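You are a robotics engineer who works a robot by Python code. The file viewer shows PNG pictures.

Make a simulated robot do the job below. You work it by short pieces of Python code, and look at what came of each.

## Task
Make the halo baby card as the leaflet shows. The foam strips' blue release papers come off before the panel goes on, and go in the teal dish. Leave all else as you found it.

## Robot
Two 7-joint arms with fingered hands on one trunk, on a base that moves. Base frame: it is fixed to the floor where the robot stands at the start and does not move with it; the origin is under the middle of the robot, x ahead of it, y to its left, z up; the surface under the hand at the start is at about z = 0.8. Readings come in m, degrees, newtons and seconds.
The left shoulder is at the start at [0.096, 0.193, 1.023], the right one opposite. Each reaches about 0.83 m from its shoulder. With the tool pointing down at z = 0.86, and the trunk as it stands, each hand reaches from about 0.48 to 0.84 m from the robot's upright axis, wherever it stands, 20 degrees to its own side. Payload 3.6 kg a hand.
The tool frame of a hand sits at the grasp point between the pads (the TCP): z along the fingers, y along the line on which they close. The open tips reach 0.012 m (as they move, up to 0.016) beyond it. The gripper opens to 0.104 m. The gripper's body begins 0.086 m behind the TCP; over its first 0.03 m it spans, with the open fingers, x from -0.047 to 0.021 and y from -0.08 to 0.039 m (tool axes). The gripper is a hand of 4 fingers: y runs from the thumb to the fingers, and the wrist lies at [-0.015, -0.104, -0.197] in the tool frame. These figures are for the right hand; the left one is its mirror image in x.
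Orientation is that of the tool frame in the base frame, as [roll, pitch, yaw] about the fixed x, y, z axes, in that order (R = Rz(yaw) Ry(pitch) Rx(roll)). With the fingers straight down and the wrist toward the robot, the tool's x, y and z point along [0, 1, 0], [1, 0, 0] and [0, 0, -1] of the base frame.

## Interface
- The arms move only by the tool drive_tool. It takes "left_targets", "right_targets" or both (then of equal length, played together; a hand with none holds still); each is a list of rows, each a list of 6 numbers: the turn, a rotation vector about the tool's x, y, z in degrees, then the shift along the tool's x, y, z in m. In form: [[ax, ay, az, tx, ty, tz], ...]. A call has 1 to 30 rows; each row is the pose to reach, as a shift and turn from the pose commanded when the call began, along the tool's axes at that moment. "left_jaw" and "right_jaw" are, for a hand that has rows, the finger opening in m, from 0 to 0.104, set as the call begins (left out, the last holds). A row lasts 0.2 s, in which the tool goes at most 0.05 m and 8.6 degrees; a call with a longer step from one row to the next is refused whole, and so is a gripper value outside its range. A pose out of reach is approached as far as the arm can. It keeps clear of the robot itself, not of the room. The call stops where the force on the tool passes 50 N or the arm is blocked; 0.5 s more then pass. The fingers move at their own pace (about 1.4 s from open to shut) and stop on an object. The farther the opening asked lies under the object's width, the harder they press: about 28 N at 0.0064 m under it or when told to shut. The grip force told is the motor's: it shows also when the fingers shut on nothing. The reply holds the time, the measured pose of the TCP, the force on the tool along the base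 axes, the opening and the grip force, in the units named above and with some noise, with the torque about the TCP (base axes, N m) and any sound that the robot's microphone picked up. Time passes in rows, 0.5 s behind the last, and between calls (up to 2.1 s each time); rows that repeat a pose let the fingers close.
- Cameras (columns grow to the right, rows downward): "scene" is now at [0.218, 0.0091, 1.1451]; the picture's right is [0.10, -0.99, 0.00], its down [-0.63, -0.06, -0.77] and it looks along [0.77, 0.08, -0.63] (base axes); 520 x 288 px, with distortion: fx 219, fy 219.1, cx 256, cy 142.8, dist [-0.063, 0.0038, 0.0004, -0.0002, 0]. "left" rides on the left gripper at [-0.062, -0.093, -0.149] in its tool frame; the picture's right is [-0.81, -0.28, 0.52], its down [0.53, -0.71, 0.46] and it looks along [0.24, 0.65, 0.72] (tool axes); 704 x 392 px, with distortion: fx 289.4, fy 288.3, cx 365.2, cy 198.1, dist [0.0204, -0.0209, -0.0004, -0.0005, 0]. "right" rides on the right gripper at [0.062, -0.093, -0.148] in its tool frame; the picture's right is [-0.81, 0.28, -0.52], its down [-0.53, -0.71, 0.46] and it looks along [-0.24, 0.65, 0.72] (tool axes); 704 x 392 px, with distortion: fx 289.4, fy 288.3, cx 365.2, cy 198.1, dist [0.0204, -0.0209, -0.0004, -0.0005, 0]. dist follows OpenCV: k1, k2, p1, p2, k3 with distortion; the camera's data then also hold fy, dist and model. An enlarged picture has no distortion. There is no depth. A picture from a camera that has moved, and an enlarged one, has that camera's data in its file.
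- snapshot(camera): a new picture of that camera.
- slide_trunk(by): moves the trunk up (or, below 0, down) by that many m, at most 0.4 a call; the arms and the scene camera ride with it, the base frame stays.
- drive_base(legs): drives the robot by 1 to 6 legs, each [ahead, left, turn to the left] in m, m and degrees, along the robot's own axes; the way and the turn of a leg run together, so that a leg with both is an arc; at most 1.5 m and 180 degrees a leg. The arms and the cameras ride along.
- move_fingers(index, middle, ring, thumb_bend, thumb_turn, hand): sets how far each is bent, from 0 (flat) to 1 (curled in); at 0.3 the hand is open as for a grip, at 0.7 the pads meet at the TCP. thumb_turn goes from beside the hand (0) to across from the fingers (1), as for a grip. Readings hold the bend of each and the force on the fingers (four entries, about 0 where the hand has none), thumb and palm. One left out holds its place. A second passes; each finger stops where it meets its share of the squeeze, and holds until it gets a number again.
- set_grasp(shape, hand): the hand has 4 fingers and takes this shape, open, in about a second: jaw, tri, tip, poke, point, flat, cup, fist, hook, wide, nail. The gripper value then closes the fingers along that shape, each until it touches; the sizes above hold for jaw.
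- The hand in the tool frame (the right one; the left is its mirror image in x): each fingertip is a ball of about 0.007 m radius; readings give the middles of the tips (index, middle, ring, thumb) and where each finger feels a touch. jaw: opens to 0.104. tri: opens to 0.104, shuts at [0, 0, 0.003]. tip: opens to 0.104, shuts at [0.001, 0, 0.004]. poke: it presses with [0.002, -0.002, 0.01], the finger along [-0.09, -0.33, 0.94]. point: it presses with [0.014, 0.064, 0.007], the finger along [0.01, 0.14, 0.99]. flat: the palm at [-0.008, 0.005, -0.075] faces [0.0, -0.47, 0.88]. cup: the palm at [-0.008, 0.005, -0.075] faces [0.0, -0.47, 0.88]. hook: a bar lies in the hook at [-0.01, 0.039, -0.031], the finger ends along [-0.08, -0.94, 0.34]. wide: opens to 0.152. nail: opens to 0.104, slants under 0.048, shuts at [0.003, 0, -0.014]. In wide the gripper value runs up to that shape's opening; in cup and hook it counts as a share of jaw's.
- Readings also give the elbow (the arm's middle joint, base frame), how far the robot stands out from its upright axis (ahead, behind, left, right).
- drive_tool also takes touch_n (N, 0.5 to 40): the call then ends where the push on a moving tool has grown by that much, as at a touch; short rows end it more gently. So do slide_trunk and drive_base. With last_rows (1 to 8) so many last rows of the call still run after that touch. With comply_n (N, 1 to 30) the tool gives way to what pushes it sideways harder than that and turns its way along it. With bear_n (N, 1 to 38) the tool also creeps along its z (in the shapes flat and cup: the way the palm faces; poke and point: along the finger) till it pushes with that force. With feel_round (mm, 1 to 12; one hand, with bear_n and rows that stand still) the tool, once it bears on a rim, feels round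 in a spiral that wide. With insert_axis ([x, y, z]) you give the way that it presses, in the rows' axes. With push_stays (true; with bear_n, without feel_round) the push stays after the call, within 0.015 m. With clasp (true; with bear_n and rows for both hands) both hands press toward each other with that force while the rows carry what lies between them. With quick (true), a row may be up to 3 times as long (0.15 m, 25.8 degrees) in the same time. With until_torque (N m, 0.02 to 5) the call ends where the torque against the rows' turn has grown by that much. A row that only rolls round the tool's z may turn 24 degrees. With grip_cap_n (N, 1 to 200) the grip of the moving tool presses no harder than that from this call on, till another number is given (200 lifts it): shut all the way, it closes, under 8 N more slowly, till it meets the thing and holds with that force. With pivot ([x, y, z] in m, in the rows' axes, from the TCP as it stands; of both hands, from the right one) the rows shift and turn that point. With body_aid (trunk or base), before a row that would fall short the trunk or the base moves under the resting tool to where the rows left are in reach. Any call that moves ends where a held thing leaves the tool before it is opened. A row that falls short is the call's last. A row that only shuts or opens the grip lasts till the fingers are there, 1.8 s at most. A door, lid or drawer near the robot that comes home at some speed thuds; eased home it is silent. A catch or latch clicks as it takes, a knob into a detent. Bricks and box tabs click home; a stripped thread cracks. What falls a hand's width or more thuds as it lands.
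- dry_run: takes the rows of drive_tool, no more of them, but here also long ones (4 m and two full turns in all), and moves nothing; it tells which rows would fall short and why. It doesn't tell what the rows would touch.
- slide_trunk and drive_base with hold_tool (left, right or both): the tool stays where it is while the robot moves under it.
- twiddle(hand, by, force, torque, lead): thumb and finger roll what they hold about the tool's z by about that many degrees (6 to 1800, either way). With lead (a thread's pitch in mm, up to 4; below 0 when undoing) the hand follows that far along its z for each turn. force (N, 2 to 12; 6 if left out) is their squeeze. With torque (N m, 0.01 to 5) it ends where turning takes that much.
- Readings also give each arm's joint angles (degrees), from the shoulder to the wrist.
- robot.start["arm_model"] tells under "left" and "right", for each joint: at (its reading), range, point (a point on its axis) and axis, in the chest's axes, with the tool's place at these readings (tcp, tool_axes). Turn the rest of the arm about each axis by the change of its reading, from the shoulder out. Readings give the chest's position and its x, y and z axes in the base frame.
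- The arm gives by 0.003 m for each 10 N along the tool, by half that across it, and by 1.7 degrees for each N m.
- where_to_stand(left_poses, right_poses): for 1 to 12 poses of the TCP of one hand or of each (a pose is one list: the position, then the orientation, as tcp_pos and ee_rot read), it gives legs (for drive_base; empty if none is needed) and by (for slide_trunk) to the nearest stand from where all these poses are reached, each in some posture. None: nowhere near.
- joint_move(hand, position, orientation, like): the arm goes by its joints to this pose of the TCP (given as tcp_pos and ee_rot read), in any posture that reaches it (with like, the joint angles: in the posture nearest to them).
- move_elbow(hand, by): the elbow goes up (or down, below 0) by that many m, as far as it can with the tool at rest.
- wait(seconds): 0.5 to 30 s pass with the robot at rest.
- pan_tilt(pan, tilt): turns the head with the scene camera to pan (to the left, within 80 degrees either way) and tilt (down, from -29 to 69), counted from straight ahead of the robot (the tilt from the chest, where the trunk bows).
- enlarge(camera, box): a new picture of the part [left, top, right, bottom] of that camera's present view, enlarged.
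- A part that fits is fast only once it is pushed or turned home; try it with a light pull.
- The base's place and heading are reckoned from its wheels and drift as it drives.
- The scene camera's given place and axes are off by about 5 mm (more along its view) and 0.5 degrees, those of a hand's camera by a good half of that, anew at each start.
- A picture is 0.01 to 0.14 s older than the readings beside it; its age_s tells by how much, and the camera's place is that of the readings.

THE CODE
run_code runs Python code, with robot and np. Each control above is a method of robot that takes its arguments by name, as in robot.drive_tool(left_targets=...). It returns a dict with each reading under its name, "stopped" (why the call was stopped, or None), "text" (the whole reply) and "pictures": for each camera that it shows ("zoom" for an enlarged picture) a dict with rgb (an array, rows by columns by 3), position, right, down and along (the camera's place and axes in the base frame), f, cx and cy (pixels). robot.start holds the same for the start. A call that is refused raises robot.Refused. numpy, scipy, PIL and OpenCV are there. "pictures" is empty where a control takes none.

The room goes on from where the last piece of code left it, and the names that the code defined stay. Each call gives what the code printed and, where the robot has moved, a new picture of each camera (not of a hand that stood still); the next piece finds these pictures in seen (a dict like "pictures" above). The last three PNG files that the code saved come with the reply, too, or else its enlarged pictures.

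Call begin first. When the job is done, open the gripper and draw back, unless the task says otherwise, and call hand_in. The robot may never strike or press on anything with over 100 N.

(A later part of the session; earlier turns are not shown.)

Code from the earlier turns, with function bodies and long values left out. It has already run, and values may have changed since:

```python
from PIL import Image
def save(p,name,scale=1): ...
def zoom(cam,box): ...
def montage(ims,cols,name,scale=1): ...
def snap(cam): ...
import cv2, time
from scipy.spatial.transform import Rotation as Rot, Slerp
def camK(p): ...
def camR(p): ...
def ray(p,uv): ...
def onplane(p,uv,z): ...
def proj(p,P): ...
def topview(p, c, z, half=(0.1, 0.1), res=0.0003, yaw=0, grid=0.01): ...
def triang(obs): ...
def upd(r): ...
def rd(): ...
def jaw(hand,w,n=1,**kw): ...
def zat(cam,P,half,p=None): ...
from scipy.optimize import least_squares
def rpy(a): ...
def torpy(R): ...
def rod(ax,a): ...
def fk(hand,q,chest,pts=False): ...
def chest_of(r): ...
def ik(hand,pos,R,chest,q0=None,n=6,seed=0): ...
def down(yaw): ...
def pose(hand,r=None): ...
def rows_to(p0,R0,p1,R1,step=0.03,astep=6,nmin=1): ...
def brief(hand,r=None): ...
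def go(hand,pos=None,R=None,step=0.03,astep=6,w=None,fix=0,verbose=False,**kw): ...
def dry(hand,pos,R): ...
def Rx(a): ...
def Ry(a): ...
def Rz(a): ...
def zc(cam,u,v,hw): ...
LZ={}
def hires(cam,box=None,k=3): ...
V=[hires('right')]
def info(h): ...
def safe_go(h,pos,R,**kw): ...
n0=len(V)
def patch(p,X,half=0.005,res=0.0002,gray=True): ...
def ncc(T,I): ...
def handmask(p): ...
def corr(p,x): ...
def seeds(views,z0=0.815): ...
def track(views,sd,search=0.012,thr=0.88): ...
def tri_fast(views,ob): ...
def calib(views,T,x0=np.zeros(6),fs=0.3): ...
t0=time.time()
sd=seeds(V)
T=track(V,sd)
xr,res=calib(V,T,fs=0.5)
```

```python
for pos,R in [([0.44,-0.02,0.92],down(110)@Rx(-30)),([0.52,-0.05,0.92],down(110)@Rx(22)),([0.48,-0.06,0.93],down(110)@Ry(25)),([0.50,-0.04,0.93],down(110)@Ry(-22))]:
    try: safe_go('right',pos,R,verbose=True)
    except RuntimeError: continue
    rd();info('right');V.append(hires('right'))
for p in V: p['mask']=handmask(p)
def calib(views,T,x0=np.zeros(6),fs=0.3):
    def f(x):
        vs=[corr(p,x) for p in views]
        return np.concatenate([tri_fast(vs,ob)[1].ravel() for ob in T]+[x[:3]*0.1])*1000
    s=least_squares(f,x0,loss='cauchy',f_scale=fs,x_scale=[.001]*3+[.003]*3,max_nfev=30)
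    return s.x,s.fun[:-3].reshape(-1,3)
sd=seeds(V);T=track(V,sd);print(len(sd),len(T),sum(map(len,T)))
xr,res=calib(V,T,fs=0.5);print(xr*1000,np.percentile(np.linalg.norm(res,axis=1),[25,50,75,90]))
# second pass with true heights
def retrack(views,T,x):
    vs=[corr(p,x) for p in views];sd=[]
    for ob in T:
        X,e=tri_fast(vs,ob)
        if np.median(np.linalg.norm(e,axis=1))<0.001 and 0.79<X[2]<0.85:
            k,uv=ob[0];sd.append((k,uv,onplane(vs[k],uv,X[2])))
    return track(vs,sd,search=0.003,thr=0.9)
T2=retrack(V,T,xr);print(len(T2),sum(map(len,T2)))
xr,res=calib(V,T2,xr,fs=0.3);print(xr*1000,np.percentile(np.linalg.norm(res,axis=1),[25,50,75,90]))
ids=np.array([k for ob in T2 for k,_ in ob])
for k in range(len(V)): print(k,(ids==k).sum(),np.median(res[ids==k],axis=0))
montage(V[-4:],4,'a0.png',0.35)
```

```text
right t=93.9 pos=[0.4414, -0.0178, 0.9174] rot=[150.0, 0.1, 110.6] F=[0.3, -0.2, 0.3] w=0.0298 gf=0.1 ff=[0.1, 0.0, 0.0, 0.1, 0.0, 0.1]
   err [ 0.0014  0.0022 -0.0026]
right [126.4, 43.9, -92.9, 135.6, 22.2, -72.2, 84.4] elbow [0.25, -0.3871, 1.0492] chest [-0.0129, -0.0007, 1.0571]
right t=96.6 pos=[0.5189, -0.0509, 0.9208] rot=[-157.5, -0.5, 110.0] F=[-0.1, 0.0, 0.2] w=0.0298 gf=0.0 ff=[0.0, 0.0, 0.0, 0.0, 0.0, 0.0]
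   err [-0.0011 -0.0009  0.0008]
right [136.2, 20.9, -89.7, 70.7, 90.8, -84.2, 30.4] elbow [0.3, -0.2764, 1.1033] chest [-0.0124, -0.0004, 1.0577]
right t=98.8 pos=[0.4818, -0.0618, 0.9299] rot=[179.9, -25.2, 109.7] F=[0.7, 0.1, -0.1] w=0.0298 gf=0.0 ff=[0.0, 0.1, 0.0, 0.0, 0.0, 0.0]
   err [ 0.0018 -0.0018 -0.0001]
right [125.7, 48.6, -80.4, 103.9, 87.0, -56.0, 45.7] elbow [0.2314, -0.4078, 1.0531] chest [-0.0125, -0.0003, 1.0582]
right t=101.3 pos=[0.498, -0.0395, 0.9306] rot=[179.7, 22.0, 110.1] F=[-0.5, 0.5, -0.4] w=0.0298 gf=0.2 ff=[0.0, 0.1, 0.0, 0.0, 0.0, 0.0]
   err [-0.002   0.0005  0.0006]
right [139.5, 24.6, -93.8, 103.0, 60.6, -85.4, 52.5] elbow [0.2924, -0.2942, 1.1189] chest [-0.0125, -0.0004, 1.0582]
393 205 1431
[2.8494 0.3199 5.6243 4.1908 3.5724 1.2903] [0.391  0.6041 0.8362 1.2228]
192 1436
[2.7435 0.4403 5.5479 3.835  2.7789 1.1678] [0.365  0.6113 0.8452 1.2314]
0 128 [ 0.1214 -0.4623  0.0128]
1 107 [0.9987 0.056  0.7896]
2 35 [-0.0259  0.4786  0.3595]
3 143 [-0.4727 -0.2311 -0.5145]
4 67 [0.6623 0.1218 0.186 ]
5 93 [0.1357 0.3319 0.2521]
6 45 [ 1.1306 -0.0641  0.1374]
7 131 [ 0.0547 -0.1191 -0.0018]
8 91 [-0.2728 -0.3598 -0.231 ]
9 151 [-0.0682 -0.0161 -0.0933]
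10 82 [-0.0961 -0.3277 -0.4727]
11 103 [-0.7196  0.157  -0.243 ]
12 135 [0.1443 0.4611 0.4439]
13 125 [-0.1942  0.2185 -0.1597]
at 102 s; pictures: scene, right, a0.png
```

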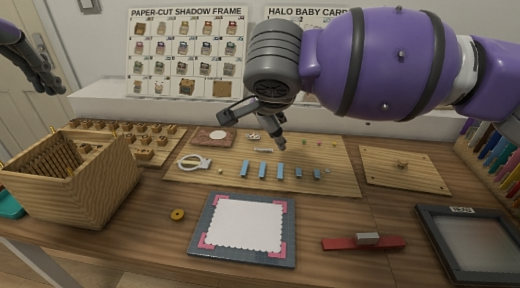

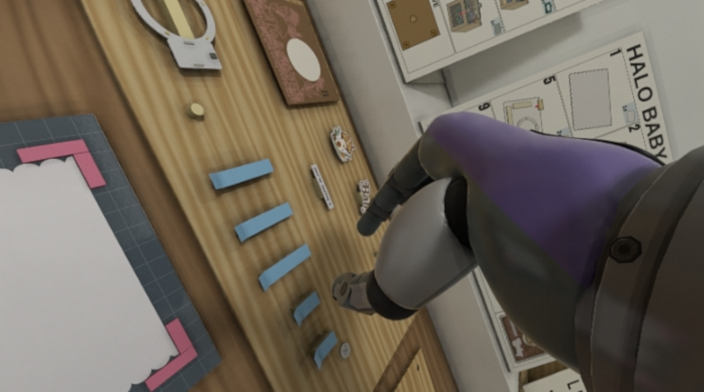

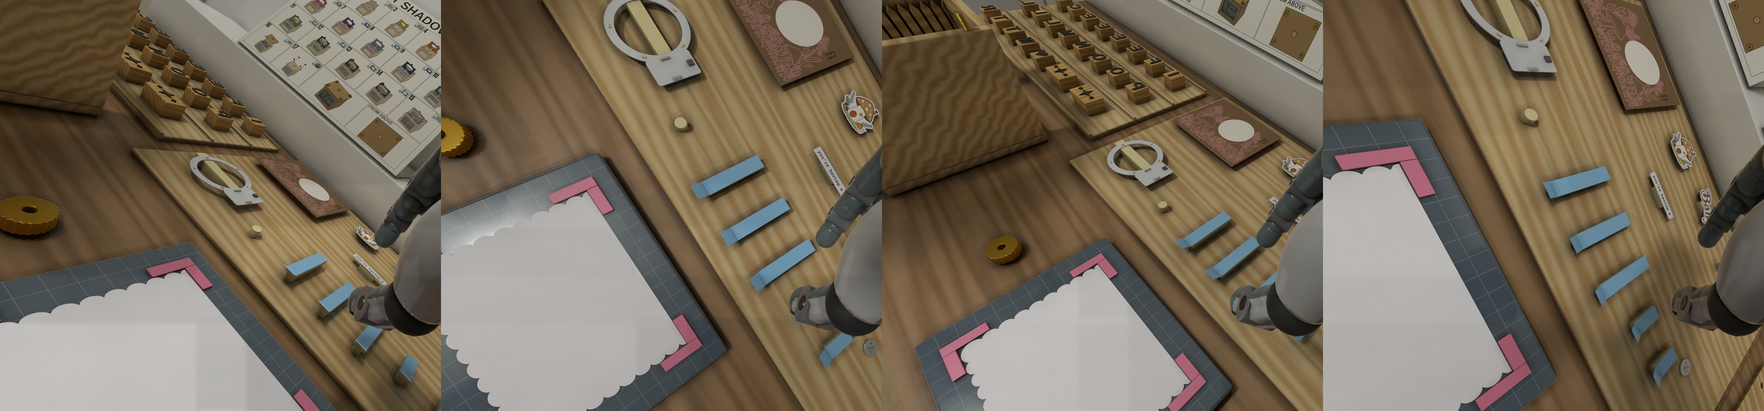

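```python
from scipy.sparse import lil_matrix
def shift_view(p,d):
    # d: base-frame shift and turn about the TCP (or the camera)
    q=dict(p);c=p['tcp'][0] if 'tcp' in p else np.array(p['position'])
    Rd=Rot.from_rotvec(d[3:6]).as_matrix()
    q['position']=c+Rd@(np.array(p['position'])-c)+d[:3]
    q['right'],q['down'],q['along']=camR(p)@Rd.T
    if 'tcp' in p: q['tcp']=(c+d[:3],Rd@p['tcp'][1])
    return q
def BA(views,T,x0,sp=0.0006,sr=0.002,sf=None,nfev=40):
    nv=len(views);vs=[corr(p,x0) for p in views]
    X0=np.array([tri_fast(vs,ob)[0] for ob in T])
    vi=np.array([k for ob in T for k,_ in ob]);pi=np.array([i for i,ob in enumerate(T) for _ in ob]);uv=np.array([u for ob in T for _,u in ob])
    f0=np.array([p['f'] for p in views])[vi];c0=np.array([[p['cx'],p['cy']] for p in views])[vi]
    def unpack(z): return z[:6],z[6],z[7:7+6*nv].reshape(nv,6),z[7+6*nv:].reshape(-1,3)
    def f(z):
        x,fs,D,X=unpack(z)
        vs=[shift_view(corr(p,x),d) for p,d in zip(views,D)]
        Rs=np.array([[p['right'],p['down'],p['along']] for p in vs]);Os=np.array([p['position'] for p in vs])
        Q=np.einsum('nij,nj->ni',Rs[vi],X[pi]-Os[vi])
        e=(Q[:,:2]/Q[:,2:]*(f0*(1+fs))[:,None]+c0-uv)/0.6
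        n=np.linalg.norm(e,axis=1,keepdims=True)+1e-9
        e=e*np.sqrt(np.log1p(n**2))/n
        return np.r_[e.ravel(),(D/np.array([sp]*3+[sr]*3)).ravel(),x[:3]/0.004,x[3:]/0.008,fs/(sf or 1e-6)]
    z=np.r_[x0,0,np.zeros(6*nv),X0.ravel()]
    N=len(vi)
    for it in range(nfev):
        r0=f(z);J=np.zeros((len(r0),len(z)));h=1e-7
        for j in range(7+6*nv):
            zz=z.copy();zz[j]+=h;J[:,j]=(f(zz)-r0)/h
        for a in range(3):
            zz=z.copy();zz[7+6*nv+a::3]+=h;dd=(f(zz)-r0)/h
            J[np.arange(2*N),7+6*nv+3*np.repeat(pi,2)+a]=dd[:2*N]
        Hs=J.T@J;dz=-np.linalg.solve(Hs+1e-7*np.diag(np.diag(Hs)),J.T@r0)
        s=1
        while (f(z+s*dz)**2).sum()>(r0**2).sum() and s>1e-3: s/=2
        z=z+s*dz
        if (r0**2).sum()-(f(z)**2).sum()<0.05: break
    x,fs,D,X=unpack(z);e=np.linalg.norm(f(z)[:2*N].reshape(-1,2),axis=1)
    print('it',it,'x',x*1000,'+-',np.sqrt(np.diag(np.linalg.inv(Hs)))[:7]*1000,'fs',fs,'res',np.percentile(e,[50,75,90]))
    return x,fs,D,X
t0=time.time()
xr2,fs,D,X=BA(V,T2,xr,sf=0.005);print(time.time()-t0);print((D*1000).round(2))
```

```text
it 8 x [1.6635 2.2073 5.8812 1.611  2.4009 1.4927] +- [0.5197 0.4858 0.6648 1.231  1.2057 1.3327 0.6407] fs 0.000999816850599119 res [0.2183 0.4408 0.7813]
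3.312201738357544
[[-0.28 -0.74  0.02  0.95 -0.68 -1.26]
 [ 1.35  0.09  1.04 -1.58 -0.23  0.52]
 [-0.07  0.12  0.34  2.47 -0.45 -0.74]
 [-0.69 -0.12 -0.38 -0.5  -0.37  0.27]
 [-0.01  0.04  0.07  0.2   0.11 -2.32]
 [ 0.01  0.61  0.27  0.47  0.34  0.52]
 [ 0.59 -0.22  0.46  0.94 -0.34 -0.05]
 [-0.36 -0.02  0.46 -1.4   0.2   0.23]
 [ 0.19 -0.52 -0.29 -0.22  2.37  0.2 ]
 [-0.18 -0.72 -0.12 -0.21 -0.64  1.24]
 [-0.1   0.08 -0.94 -0.97  0.01 -0.09]
 [-0.69 -0.21  0.43  0.47  0.79  1.6 ]
 [ 0.39  0.98 -0.93  0.15 -0.86 -1.73]
 [ 0.    0.74 -0.4   0.5   0.74  0.36]]
at 102 s; pictures: none, as the robot has not moved
```

```python
xr,fs,D,X=BA(V,T2,xr2)
HE={'right':xr,'left':np.zeros(6)}
VC=[shift_view(corr(p,xr),d) for p,d in zip(V,D)]
MAP=[dict(X=X[i],ob=[(VC[k],uv) for k,uv in ob]) for i,ob in enumerate(T2)]
def draw_tips(p,im=None,col=(255,0,0)):
    im=np.ascontiguousarray(p['rgb']).copy() if im is None else im
    c,R=p['tcp']
    for t in p['tips'][[0,3]]:
        P=c+R@t;u,v=proj(p,P);r=p['f']*0.007/np.linalg.norm(P-p['position'])
        cv2.circle(im,(int(u*16),int(v*16)),int(r*16),col,1,cv2.LINE_AA,4)
    return im
im=draw_tips(VC[1]);im=draw_tips(V[1],im,(0,255,0))
Image.fromarray(im[560:1000,900:1260]).resize((720,880),Image.LANCZOS).save('a0.png')
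res_=0.0004;c=(0.50,0.0)
im=topview(VC[9],c,0.815,(0.2,0.26),res_,grid=0.02)
for x in X:
    u=int(0.26/res_-(x[1]-c[1])/res_);v=int(0.2/res_-(x[0]-c[0])/res_)
    cv2.circle(im,(u,v),2,(255,0,0),-1);cv2.putText(im,'%.1f'%((x[2]-0.8)*1000),(u+2,v-2),0,0.33,(0,255,255),1)
Image.fromarray(im).save('a1.png')
```

```text
it 17 x [1.6989 2.1691 6.0648 1.701  2.3547 1.6015] +- [0.5192 0.4852 0.6541 1.2299 1.205  1.3306 0.001 ] fs 2.063549327227242e-09 res [0.2228 0.438  0.7835]
at 102 s; pictures: a0.png, a1.png
```

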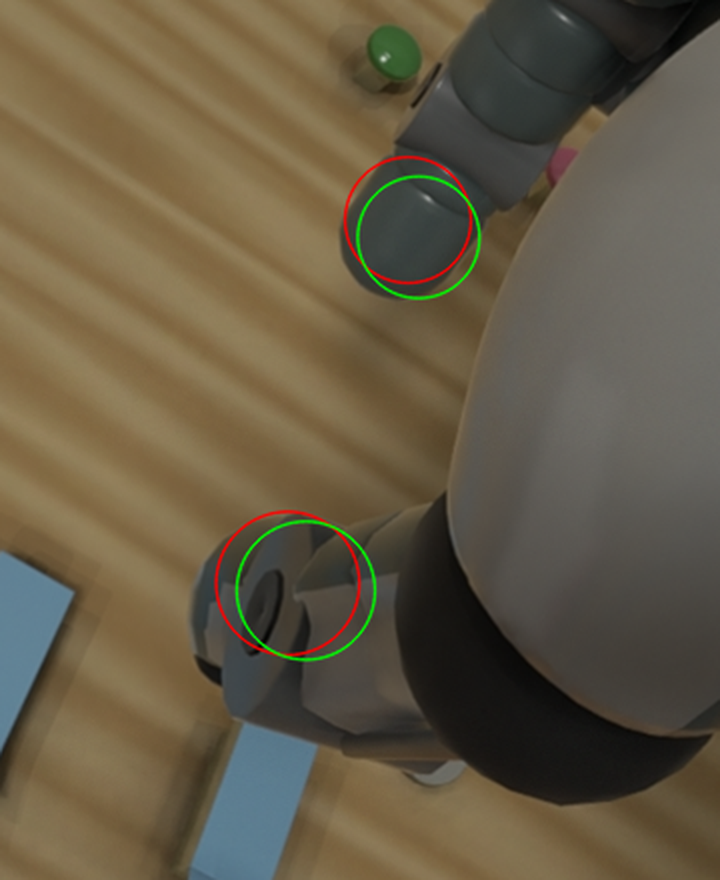

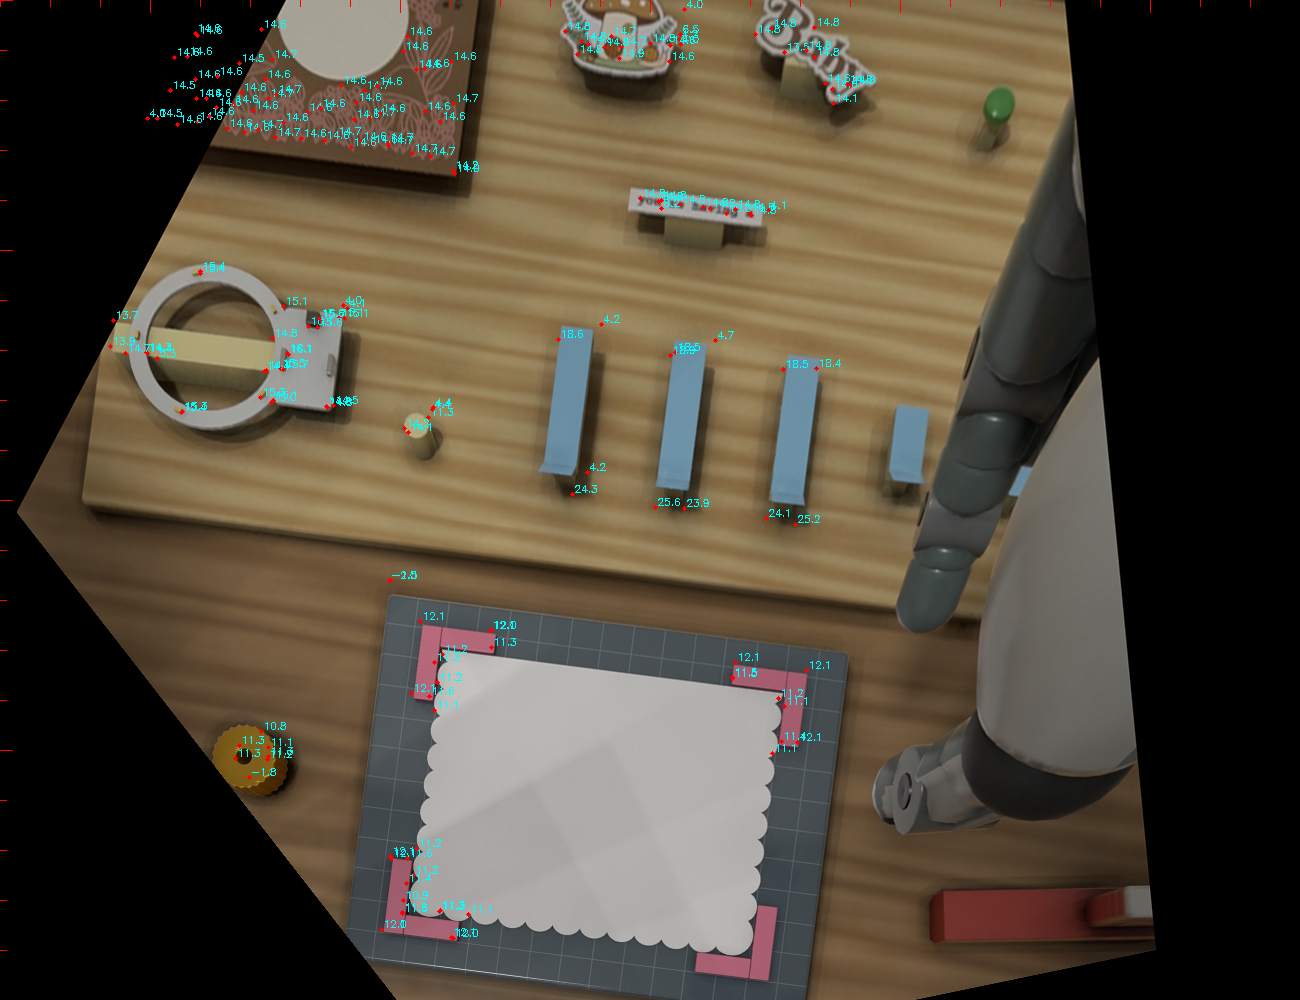

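```python
def build_map(views,zs=(0.8041,0.8105,0.8146),q=0.004,nmax=500,reg=lambda X:0.28<X[0]<0.69 and -0.27<X[1]<0.25):
    cand=[]
    for k,p in enumerate(views):
        g=cv2.GaussianBlur(cv2.cvtColor(p['rgb'],cv2.COLOR_RGB2GRAY),(0,0),1.8)
        c=cv2.goodFeaturesToTrack(g,nmax,q,14,mask=p['mask'].astype('uint8'),blockSize=9)
        for uv in c.reshape(-1,2):
            Xp=onplane(p,uv,0.81);d=np.linalg.norm(Xp-p['position'])
            if reg(Xp) and d<0.40: cand.append((d,k,uv))
    cand.sort(key=lambda a:a[0]);out=[];P=np.zeros((0,3));tried=np.zeros((0,3))
    for d,k,uv in cand:
        Xp=onplane(views[k],uv,0.8105)
        if len(P) and np.min(np.linalg.norm((P-Xp)[:,:2],axis=1))<0.005: continue
        z=0.8105 if Xp[0]<0.47 else 0.809
        t=track(views,[(k,uv,onplane(views[k],uv,z))],search=0.002 if Xp[0]<0.47 else 0.009,thr=0.85)
        if not t: continue
        Xt,e=tri_fast(views,t[0])
        if not 0.795<Xt[2]<0.83: continue
        t=track(views,[(k,uv,onplane(views[k],uv,Xt[2]))],search=0.0015,thr=0.88)
        if not t: continue
        ob=t[0];Xt,e=tri_fast(views,ob);ob=[o for o,ee in zip(ob,e) if np.linalg.norm(ee)<0.0003]
        if len(ob)<3: continue
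        Xt,e=tri_fast(views,ob)
        if len(P) and np.min(np.linalg.norm(P-Xt,axis=1))<0.003: continue
        if np.sqrt((e**2).sum(1).mean())<0.00015:
            out.append(dict(X=Xt,ob=[(views[k],uv) for k,uv in ob]));P=np.vstack([P,Xt])
    return out
t0=time.time();MAP=build_map(VC);print(len(MAP),time.time()-t0)
ZC=0.8112
def fused(views,c,z,half,res,yaw=0,grid=0.01):
    ims=[];ms=[]
    for p in views:
        q=dict(p);q['rgb']=np.dstack([p['rgb'],(p['mask']&(p['rgb'].sum(2)>0)).astype('uint8')*255])
        im=topview(q,c,z,half,res,yaw,grid=0).astype('f4');m=im[...,3]>250
        a=im[...,:3];a[~m]=np.nan;ims.append(a)
    im=np.nan_to_num(np.nanmedian(np.array(ims),axis=0)).astype('uint8')
    return np.ascontiguousarray(im)
import warnings;warnings.filterwarnings('ignore')
CT=fused([VC[i] for i in (0,6,7,9,10)],(0.388,0.02),ZC,(0.07,0.085),0.000125,yaw=-7)
Image.fromarray(CT).save('a0.png')
im=topview(VC[9],c,0.81,(0.2,0.26),res_,grid=0.02)
for m in MAP:
    x=m['X'];u=int(0.26/res_-(x[1]-c[1])/res_);v=int(0.2/res_-(x[0]-c[0])/res_)
    cv2.circle(im,(u,v),2,(255,0,0),-1);cv2.putText(im,'%.1f'%((x[2]-0.8)*1000),(u+2,v-2),0,0.3,(0,255,255),1)
Image.fromarray(im).save('a1.png')
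```

```text
340 131.06146335601807
at 102 s; pictures: a0.png, a1.png
```

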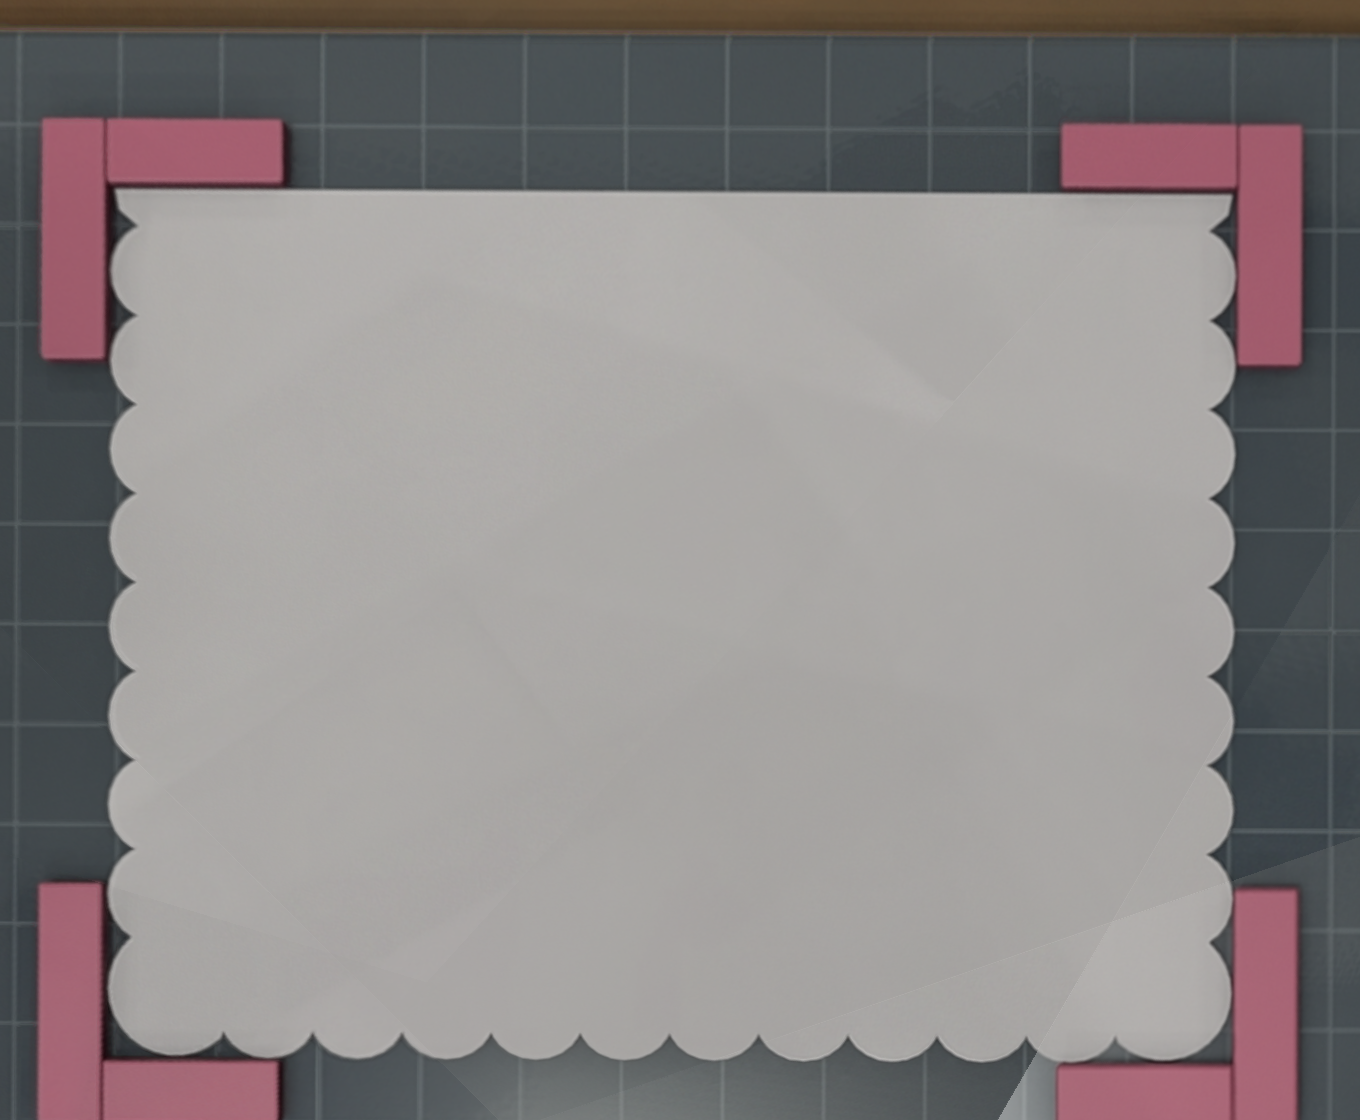

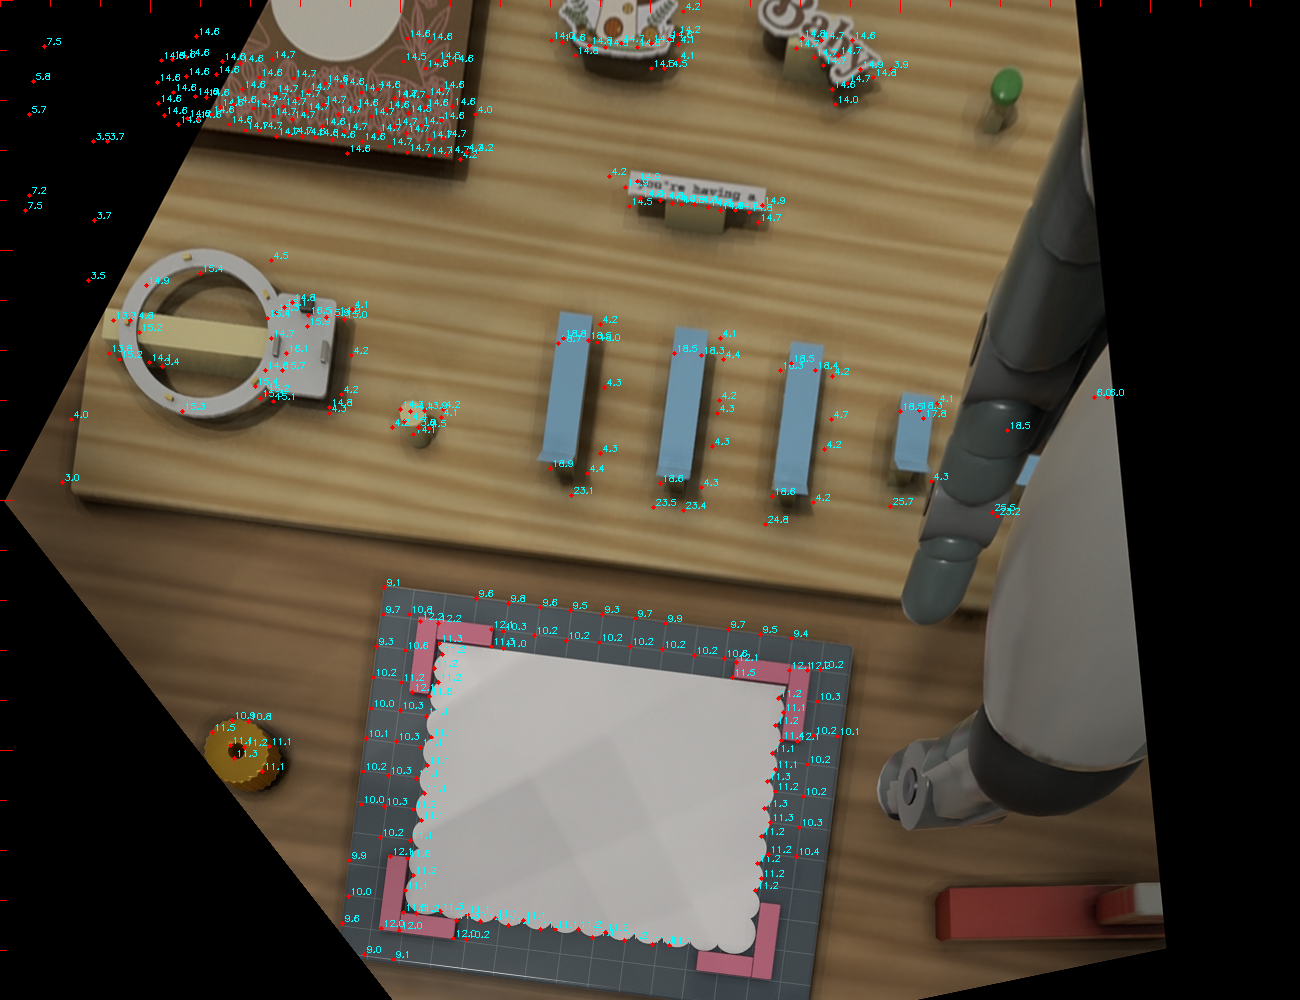

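```python
def tv2w(px,c,half,res,yaw):
    px=np.array(px,float).reshape(-1,2);W=int(round(2*half[1]/res));H=int(round(2*half[0]/res))
    a=(H/2-px[:,1])*res;b=(W/2-px[:,0])*res;cs,sn=np.cos(np.radians(yaw)),np.sin(np.radians(yaw))
    return np.c_[c[0]+cs*a-sn*b,c[1]+sn*a+cs*b]
CC=tv2w([671.5,625.7],(0.388,0.02),(0.07,0.085),0.000125,-7)[0];CY=-7.33
def c2w(u,v,z=None):
    # card mm (u right, v away) -> base
    cs,sn=np.cos(np.radians(CY)),np.sin(np.radians(CY));a=v/1000;b=-u/1000
    return np.array([CC[0]+cs*a-sn*b,CC[1]+sn*a+cs*b,ZC if z is None else z])
def w2c(P):
    P=np.array(P,float);cs,sn=np.cos(np.radians(CY)),np.sin(np.radians(CY));d=P[...,:2]-CC
    return np.stack([-(-sn*d[...,0]+cs*d[...,1]),cs*d[...,0]+sn*d[...,1]],-1)*1000
real=[(116,188),(1232,195)]+[(137,226),(136,315),(136,404),(136,493),(136,582),(135,671),(135,760),(134,849),(131,937)]+[(1210,231),(1210,320),(1210,409),(1209,498),(1209,587),(1208,676),(1208,765),(1207,854),(1209,943)]+[(223,1033),(313,1033),(402,1033),(491,1034),(580,1035),(670,1035),(759,1035),(848,1037),(937,1037),(1026,1037),(1115,1037)]
NT=w2c(tv2w(real,(0.388,0.02),(0.07,0.085),0.000125,-7));print(CC);print(NT.round(1).tolist())
l5=[(632,99),(1101,485),(627,113),(593,138),(559,164),(526,190),(492,216),(458,242),(422,268),(388,296),(353,322),(1082,491),(1053,516),(1023,542),(993,569),(962,596),(932,623),(901,650),(870,678),(839,706),(358,389),(399,423),(442,455),(483,486),(524,518),(565,549),(605,581),(645,612),(685,643),(724,674),(763,706)]
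l4=[(617,73),(1043,473),(613,89),(586,113),(558,137),(530,163),(502,188),(475,214),(446,240),(417,267),(388,293),(1027,478),(1004,502),(981,528),(957,554),(932,580),(908,607),(883,634),(858,661),(833,688),(400,360),(438,394),(476,428),(514,461),(552,494),(589,527),(626,559),(662,591),(698,622),(734,654),(769,684)]
PX=8
def toimg(uv): uv=np.array(uv,float);return np.stack([(uv[...,0]+80)*PX,(65-uv[...,1])*PX],-1)
def rect(pic,pts,ref):
    pts=(np.array(pts,float)+0.5)/2-0.5
    H,_=cv2.findHomography(pts,toimg(ref));e=cv2.perspectiveTransform(pts[None],H)[0]-toimg(ref)
    print('res mm',np.abs(e).mean()/PX,np.abs(e).max()/PX)
    return cv2.warpPerspective(np.asarray(pic['rgb']),H,(160*PX,130*PX),flags=cv2.INTER_CUBIC),H
def gridded(im):
    im=im.copy();o=im.copy()
    for u in range(-70,71,10):
        x=int((u+80)*PX);cv2.line(o,(x,0),(x,im.shape[0]),(0,120,255),1);cv2.putText(im,str(u),(x+2,12),0,0.45,(0,0,255),1)
    for v in range(-60,61,10):
        y=int((65-v)*PX);cv2.line(o,(0,y),(im.shape[1],y),(0,120,255),1);cv2.putText(im,str(v),(2,y-2),0,0.45,(0,0,255),1)
    return cv2.addWeighted(im,0.7,o,0.3,0)
R5,H5=rect(LZ['5'],l5,NT);R4,H4=rect(LZ['4'],l4,NT)
Image.fromarray(gridded(R5)).save('a0.png');Image.fromarray(gridded(R4)).save('a1.png')
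```

```text
[0.38   0.0221]
[[-69.8, 54.3], [69.8, 54.2], [-67.1, 49.6], [-67.2, 38.5], [-67.1, 27.3], [-67.0, 16.2], [-67.0, 5.1], [-67.0, -6.0], [-67.0, -17.2], [-67.0, -28.3], [-67.3, -39.3], [67.0, 49.7], [67.1, 38.6], [67.2, 27.5], [67.1, 16.3], [67.2, 5.2], [67.1, -5.9], [67.2, -17.0], [67.1, -28.2], [67.4, -39.3], [-55.8, -51.2], [-44.5, -51.2], [-33.4, -51.1], [-22.3, -51.2], [-11.1, -51.2], [0.1, -51.2], [11.2, -51.1], [22.4, -51.3], [33.5, -51.2], [44.6, -51.2], [55.7, -51.1]]
res mm 0.2008208418718206 0.7595722341223112
res mm 0.18303961711083308 0.7432476141903752
at 102 s; pictures: a0.png, a1.png
```

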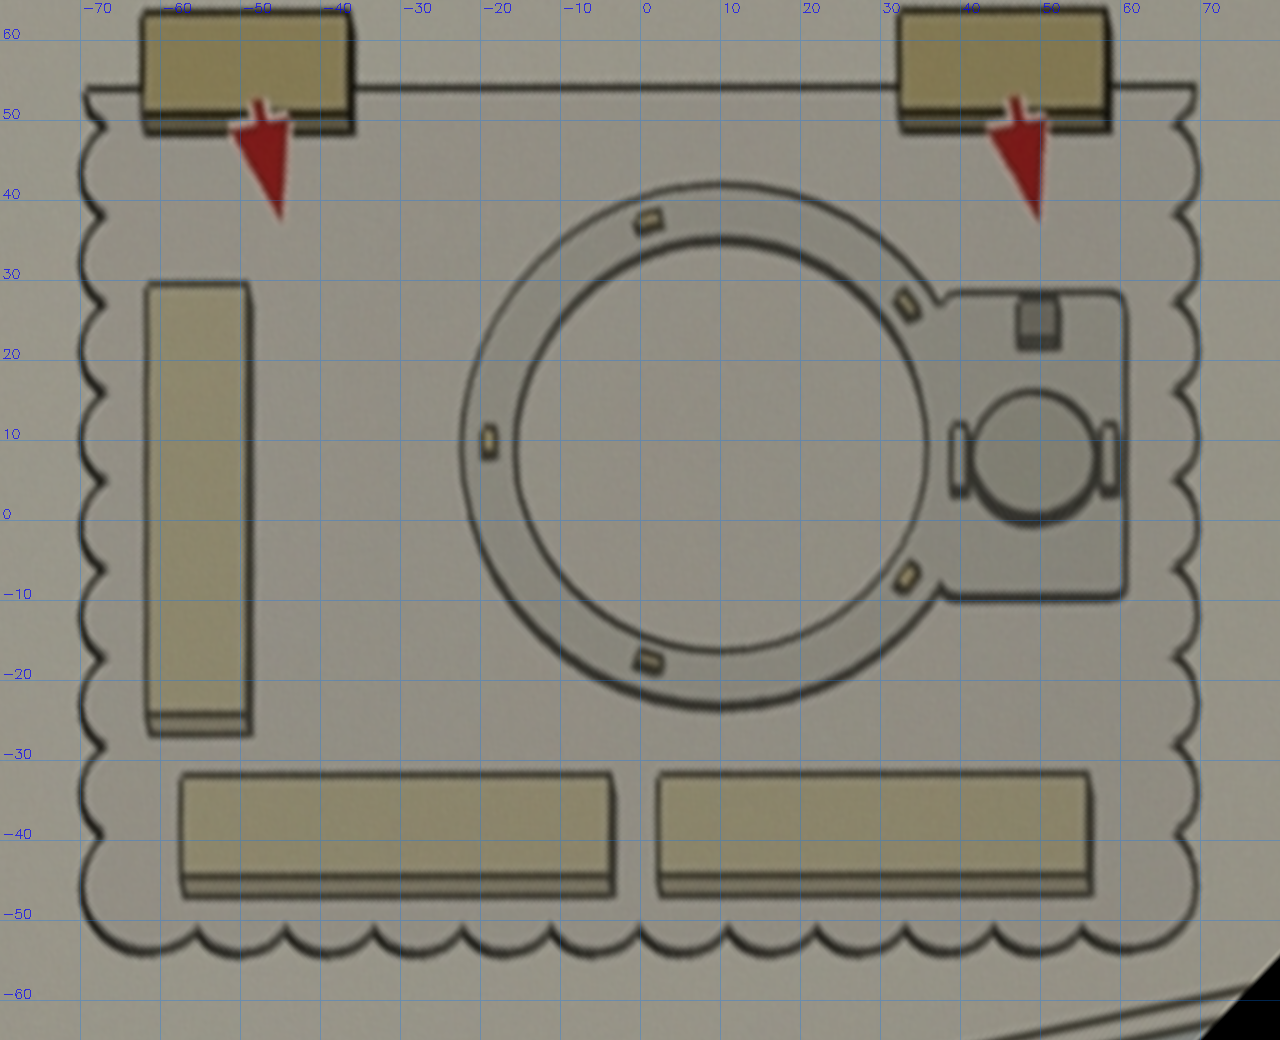

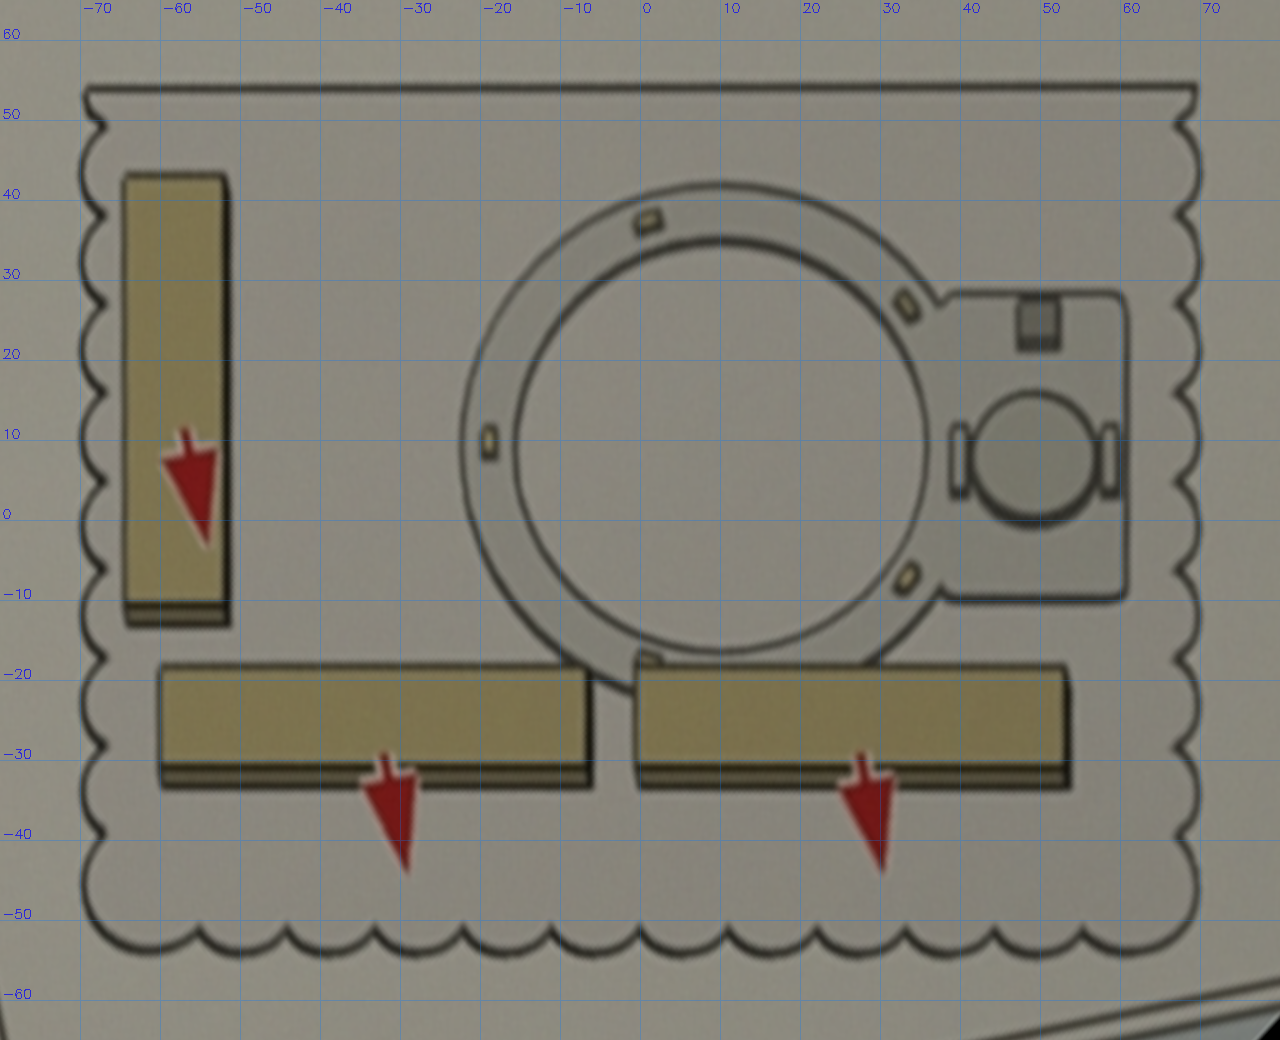

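```python
def near(views,P,n=4):
    o=[]
    for k,p in enumerate(views):
        u,v=proj(p,P);H,W=p['rgb'].shape[:2]
        if 40<u<W-40 and 40<v<H-40 and p['mask'][int(v),int(u)]:
            d=np.array(p['position'])-P;o.append((np.linalg.norm(d)**2/d[2],k))
    return [k for _,k in sorted(o)[:n]]
TVS={}
def mk(name,c,z,half,res,yaw=-7,n=5,views=None):
    views=views or VC
    ks=near(views,np.r_[c,z],n);im=fused([views[k] for k in ks],c,z,half,res,yaw)
    TVS[name]=dict(im=im,c=c,z=z,half=half,res=res,yaw=yaw);print(name,ks);return im
def tw(name,px):
    t=TVS[name];return tv2w(px,t['c'],t['half'],t['res'],t['yaw'])
Image.fromarray(mk('panel',(0.667,0.125),0.8146,(0.06,0.08),0.000125,n=7)).save('a0.png')
Image.fromarray(mk('ring',(0.552,0.16),0.8151,(0.045,0.06),0.0001,n=5)).save('a1.png')
pc=np.array([(581,95),(1077,333),(871,729),(324,512)])
RA,HA=rect(LZ['above'],pc,np.array([(-63.5,47.5),(63.5,47.5),(63.5,-47.5),(-63.5,-47.5)]))
Image.fromarray(gridded(RA)).save('a2.png')
```

```text
panel [8, 11, 5, 1, 13, 12, 7]
ring [8, 5, 11, 13, 0]
res mm 1.5987211554602254e-14 5.684341886080802e-14
at 102 s; pictures: a0.png, a1.png, a2.png
```

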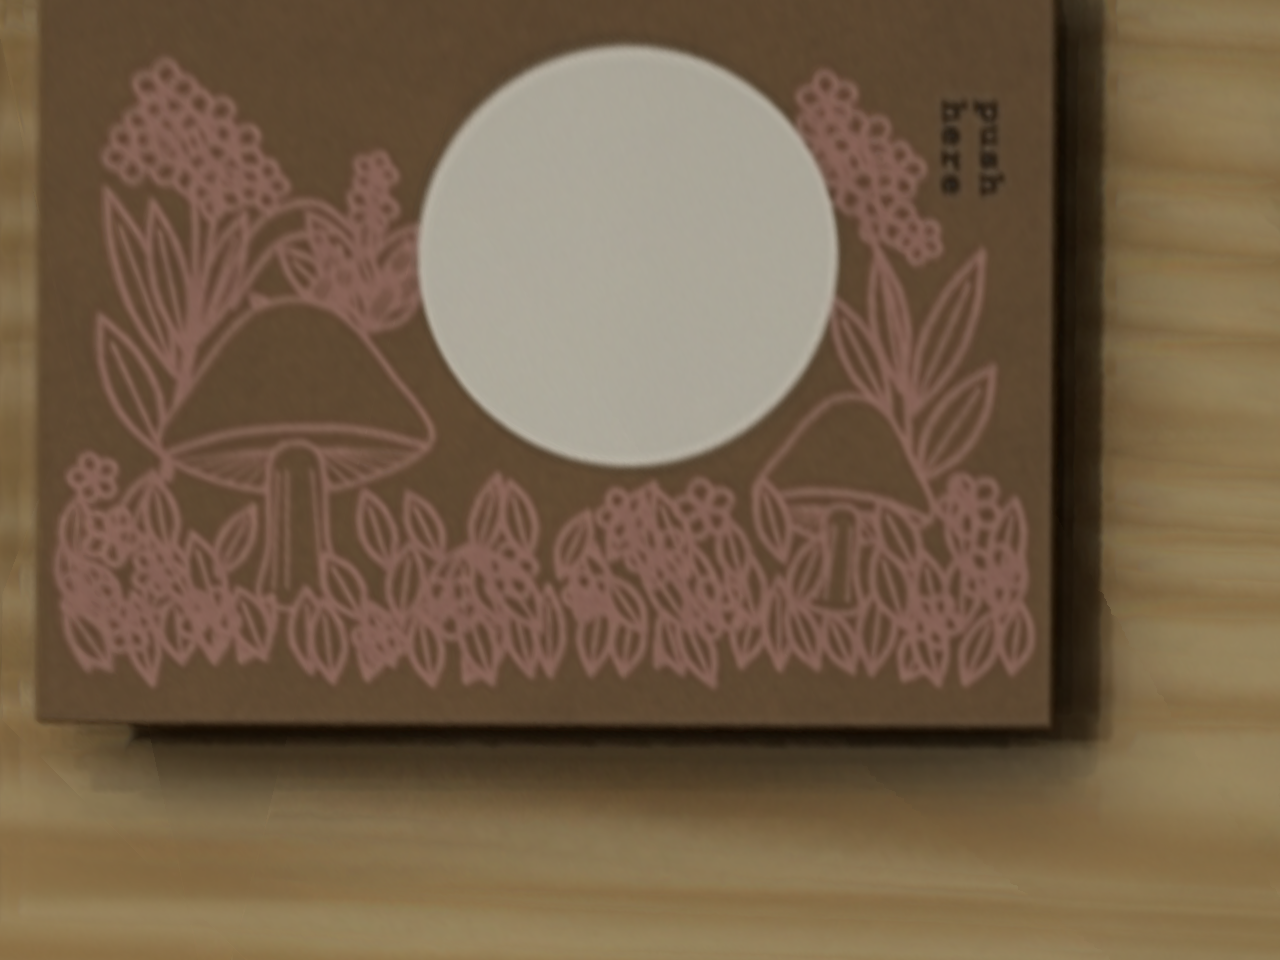

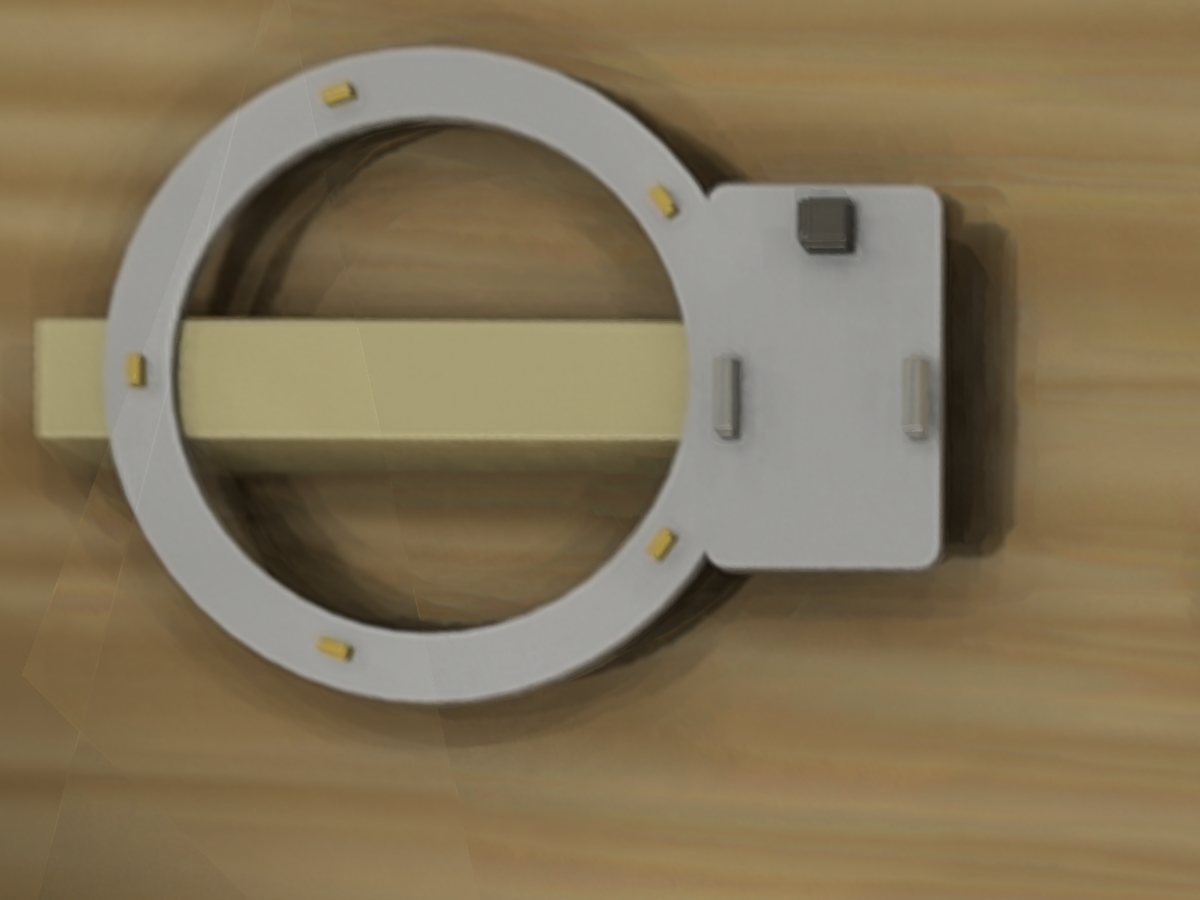

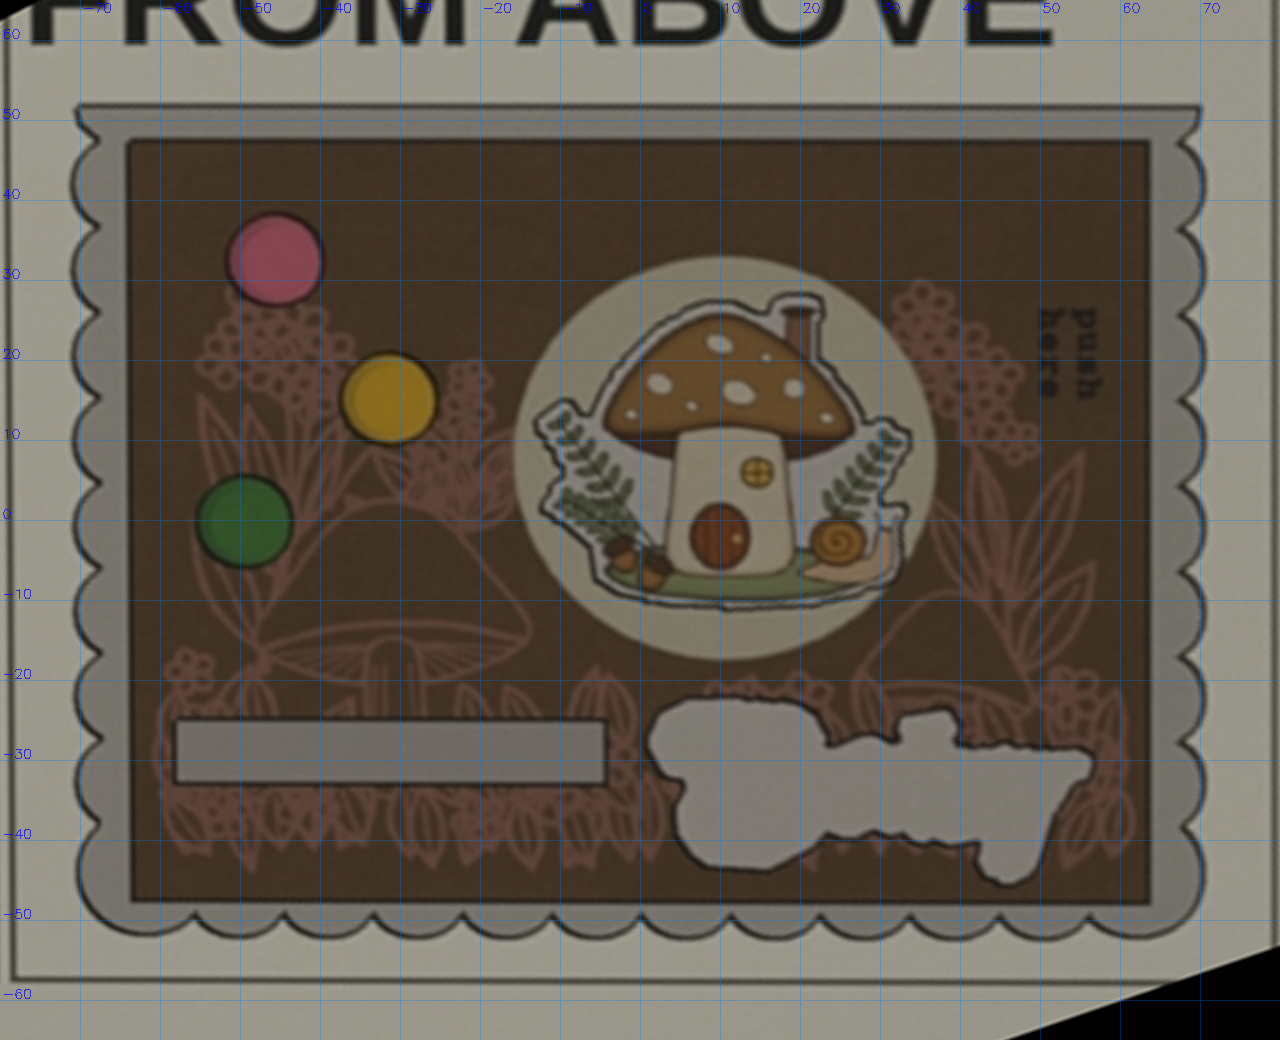

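```python
la=np.array([(78,105),(1200,107),(98,139),(98,226),(99,311),(100,397),(101,482),(102,567),(102,652),(103,738),(101,823),(1181,143),(1181,229),(1181,315),(1182,400),(1182,486),(1182,571),(1182,657),(1182,742),(1184,828),(195,915),(284,915),(374,915),(463,915),(552,916),(642,916),(731,916),(820,917),(910,917),(1000,917),(1089,917)],float)
lp=(cv2.perspectiveTransform(la[None],np.linalg.inv(HA))[0]+0.5)*2-0.5
RA,HA2=rect(LZ['above'],lp,NT)
Image.fromarray(gridded(RA)).save('a0.png')
Image.fromarray(mk('panel',(0.682,0.133),0.8146,(0.06,0.075),0.000125,n=7)).save('a1.png')
Image.fromarray(mk('strips',(0.525,-0.075),0.8185,(0.05,0.13),0.00016,n=5)).save('a2.png')
```

```text
res mm 0.07108755396890971 0.27182497018313256
panel [8, 11, 5, 1, 13, 12, 7]
strips [4, 1, 2, 3, 13]
at 102 s; pictures: a0.png, a1.png, a2.png
```

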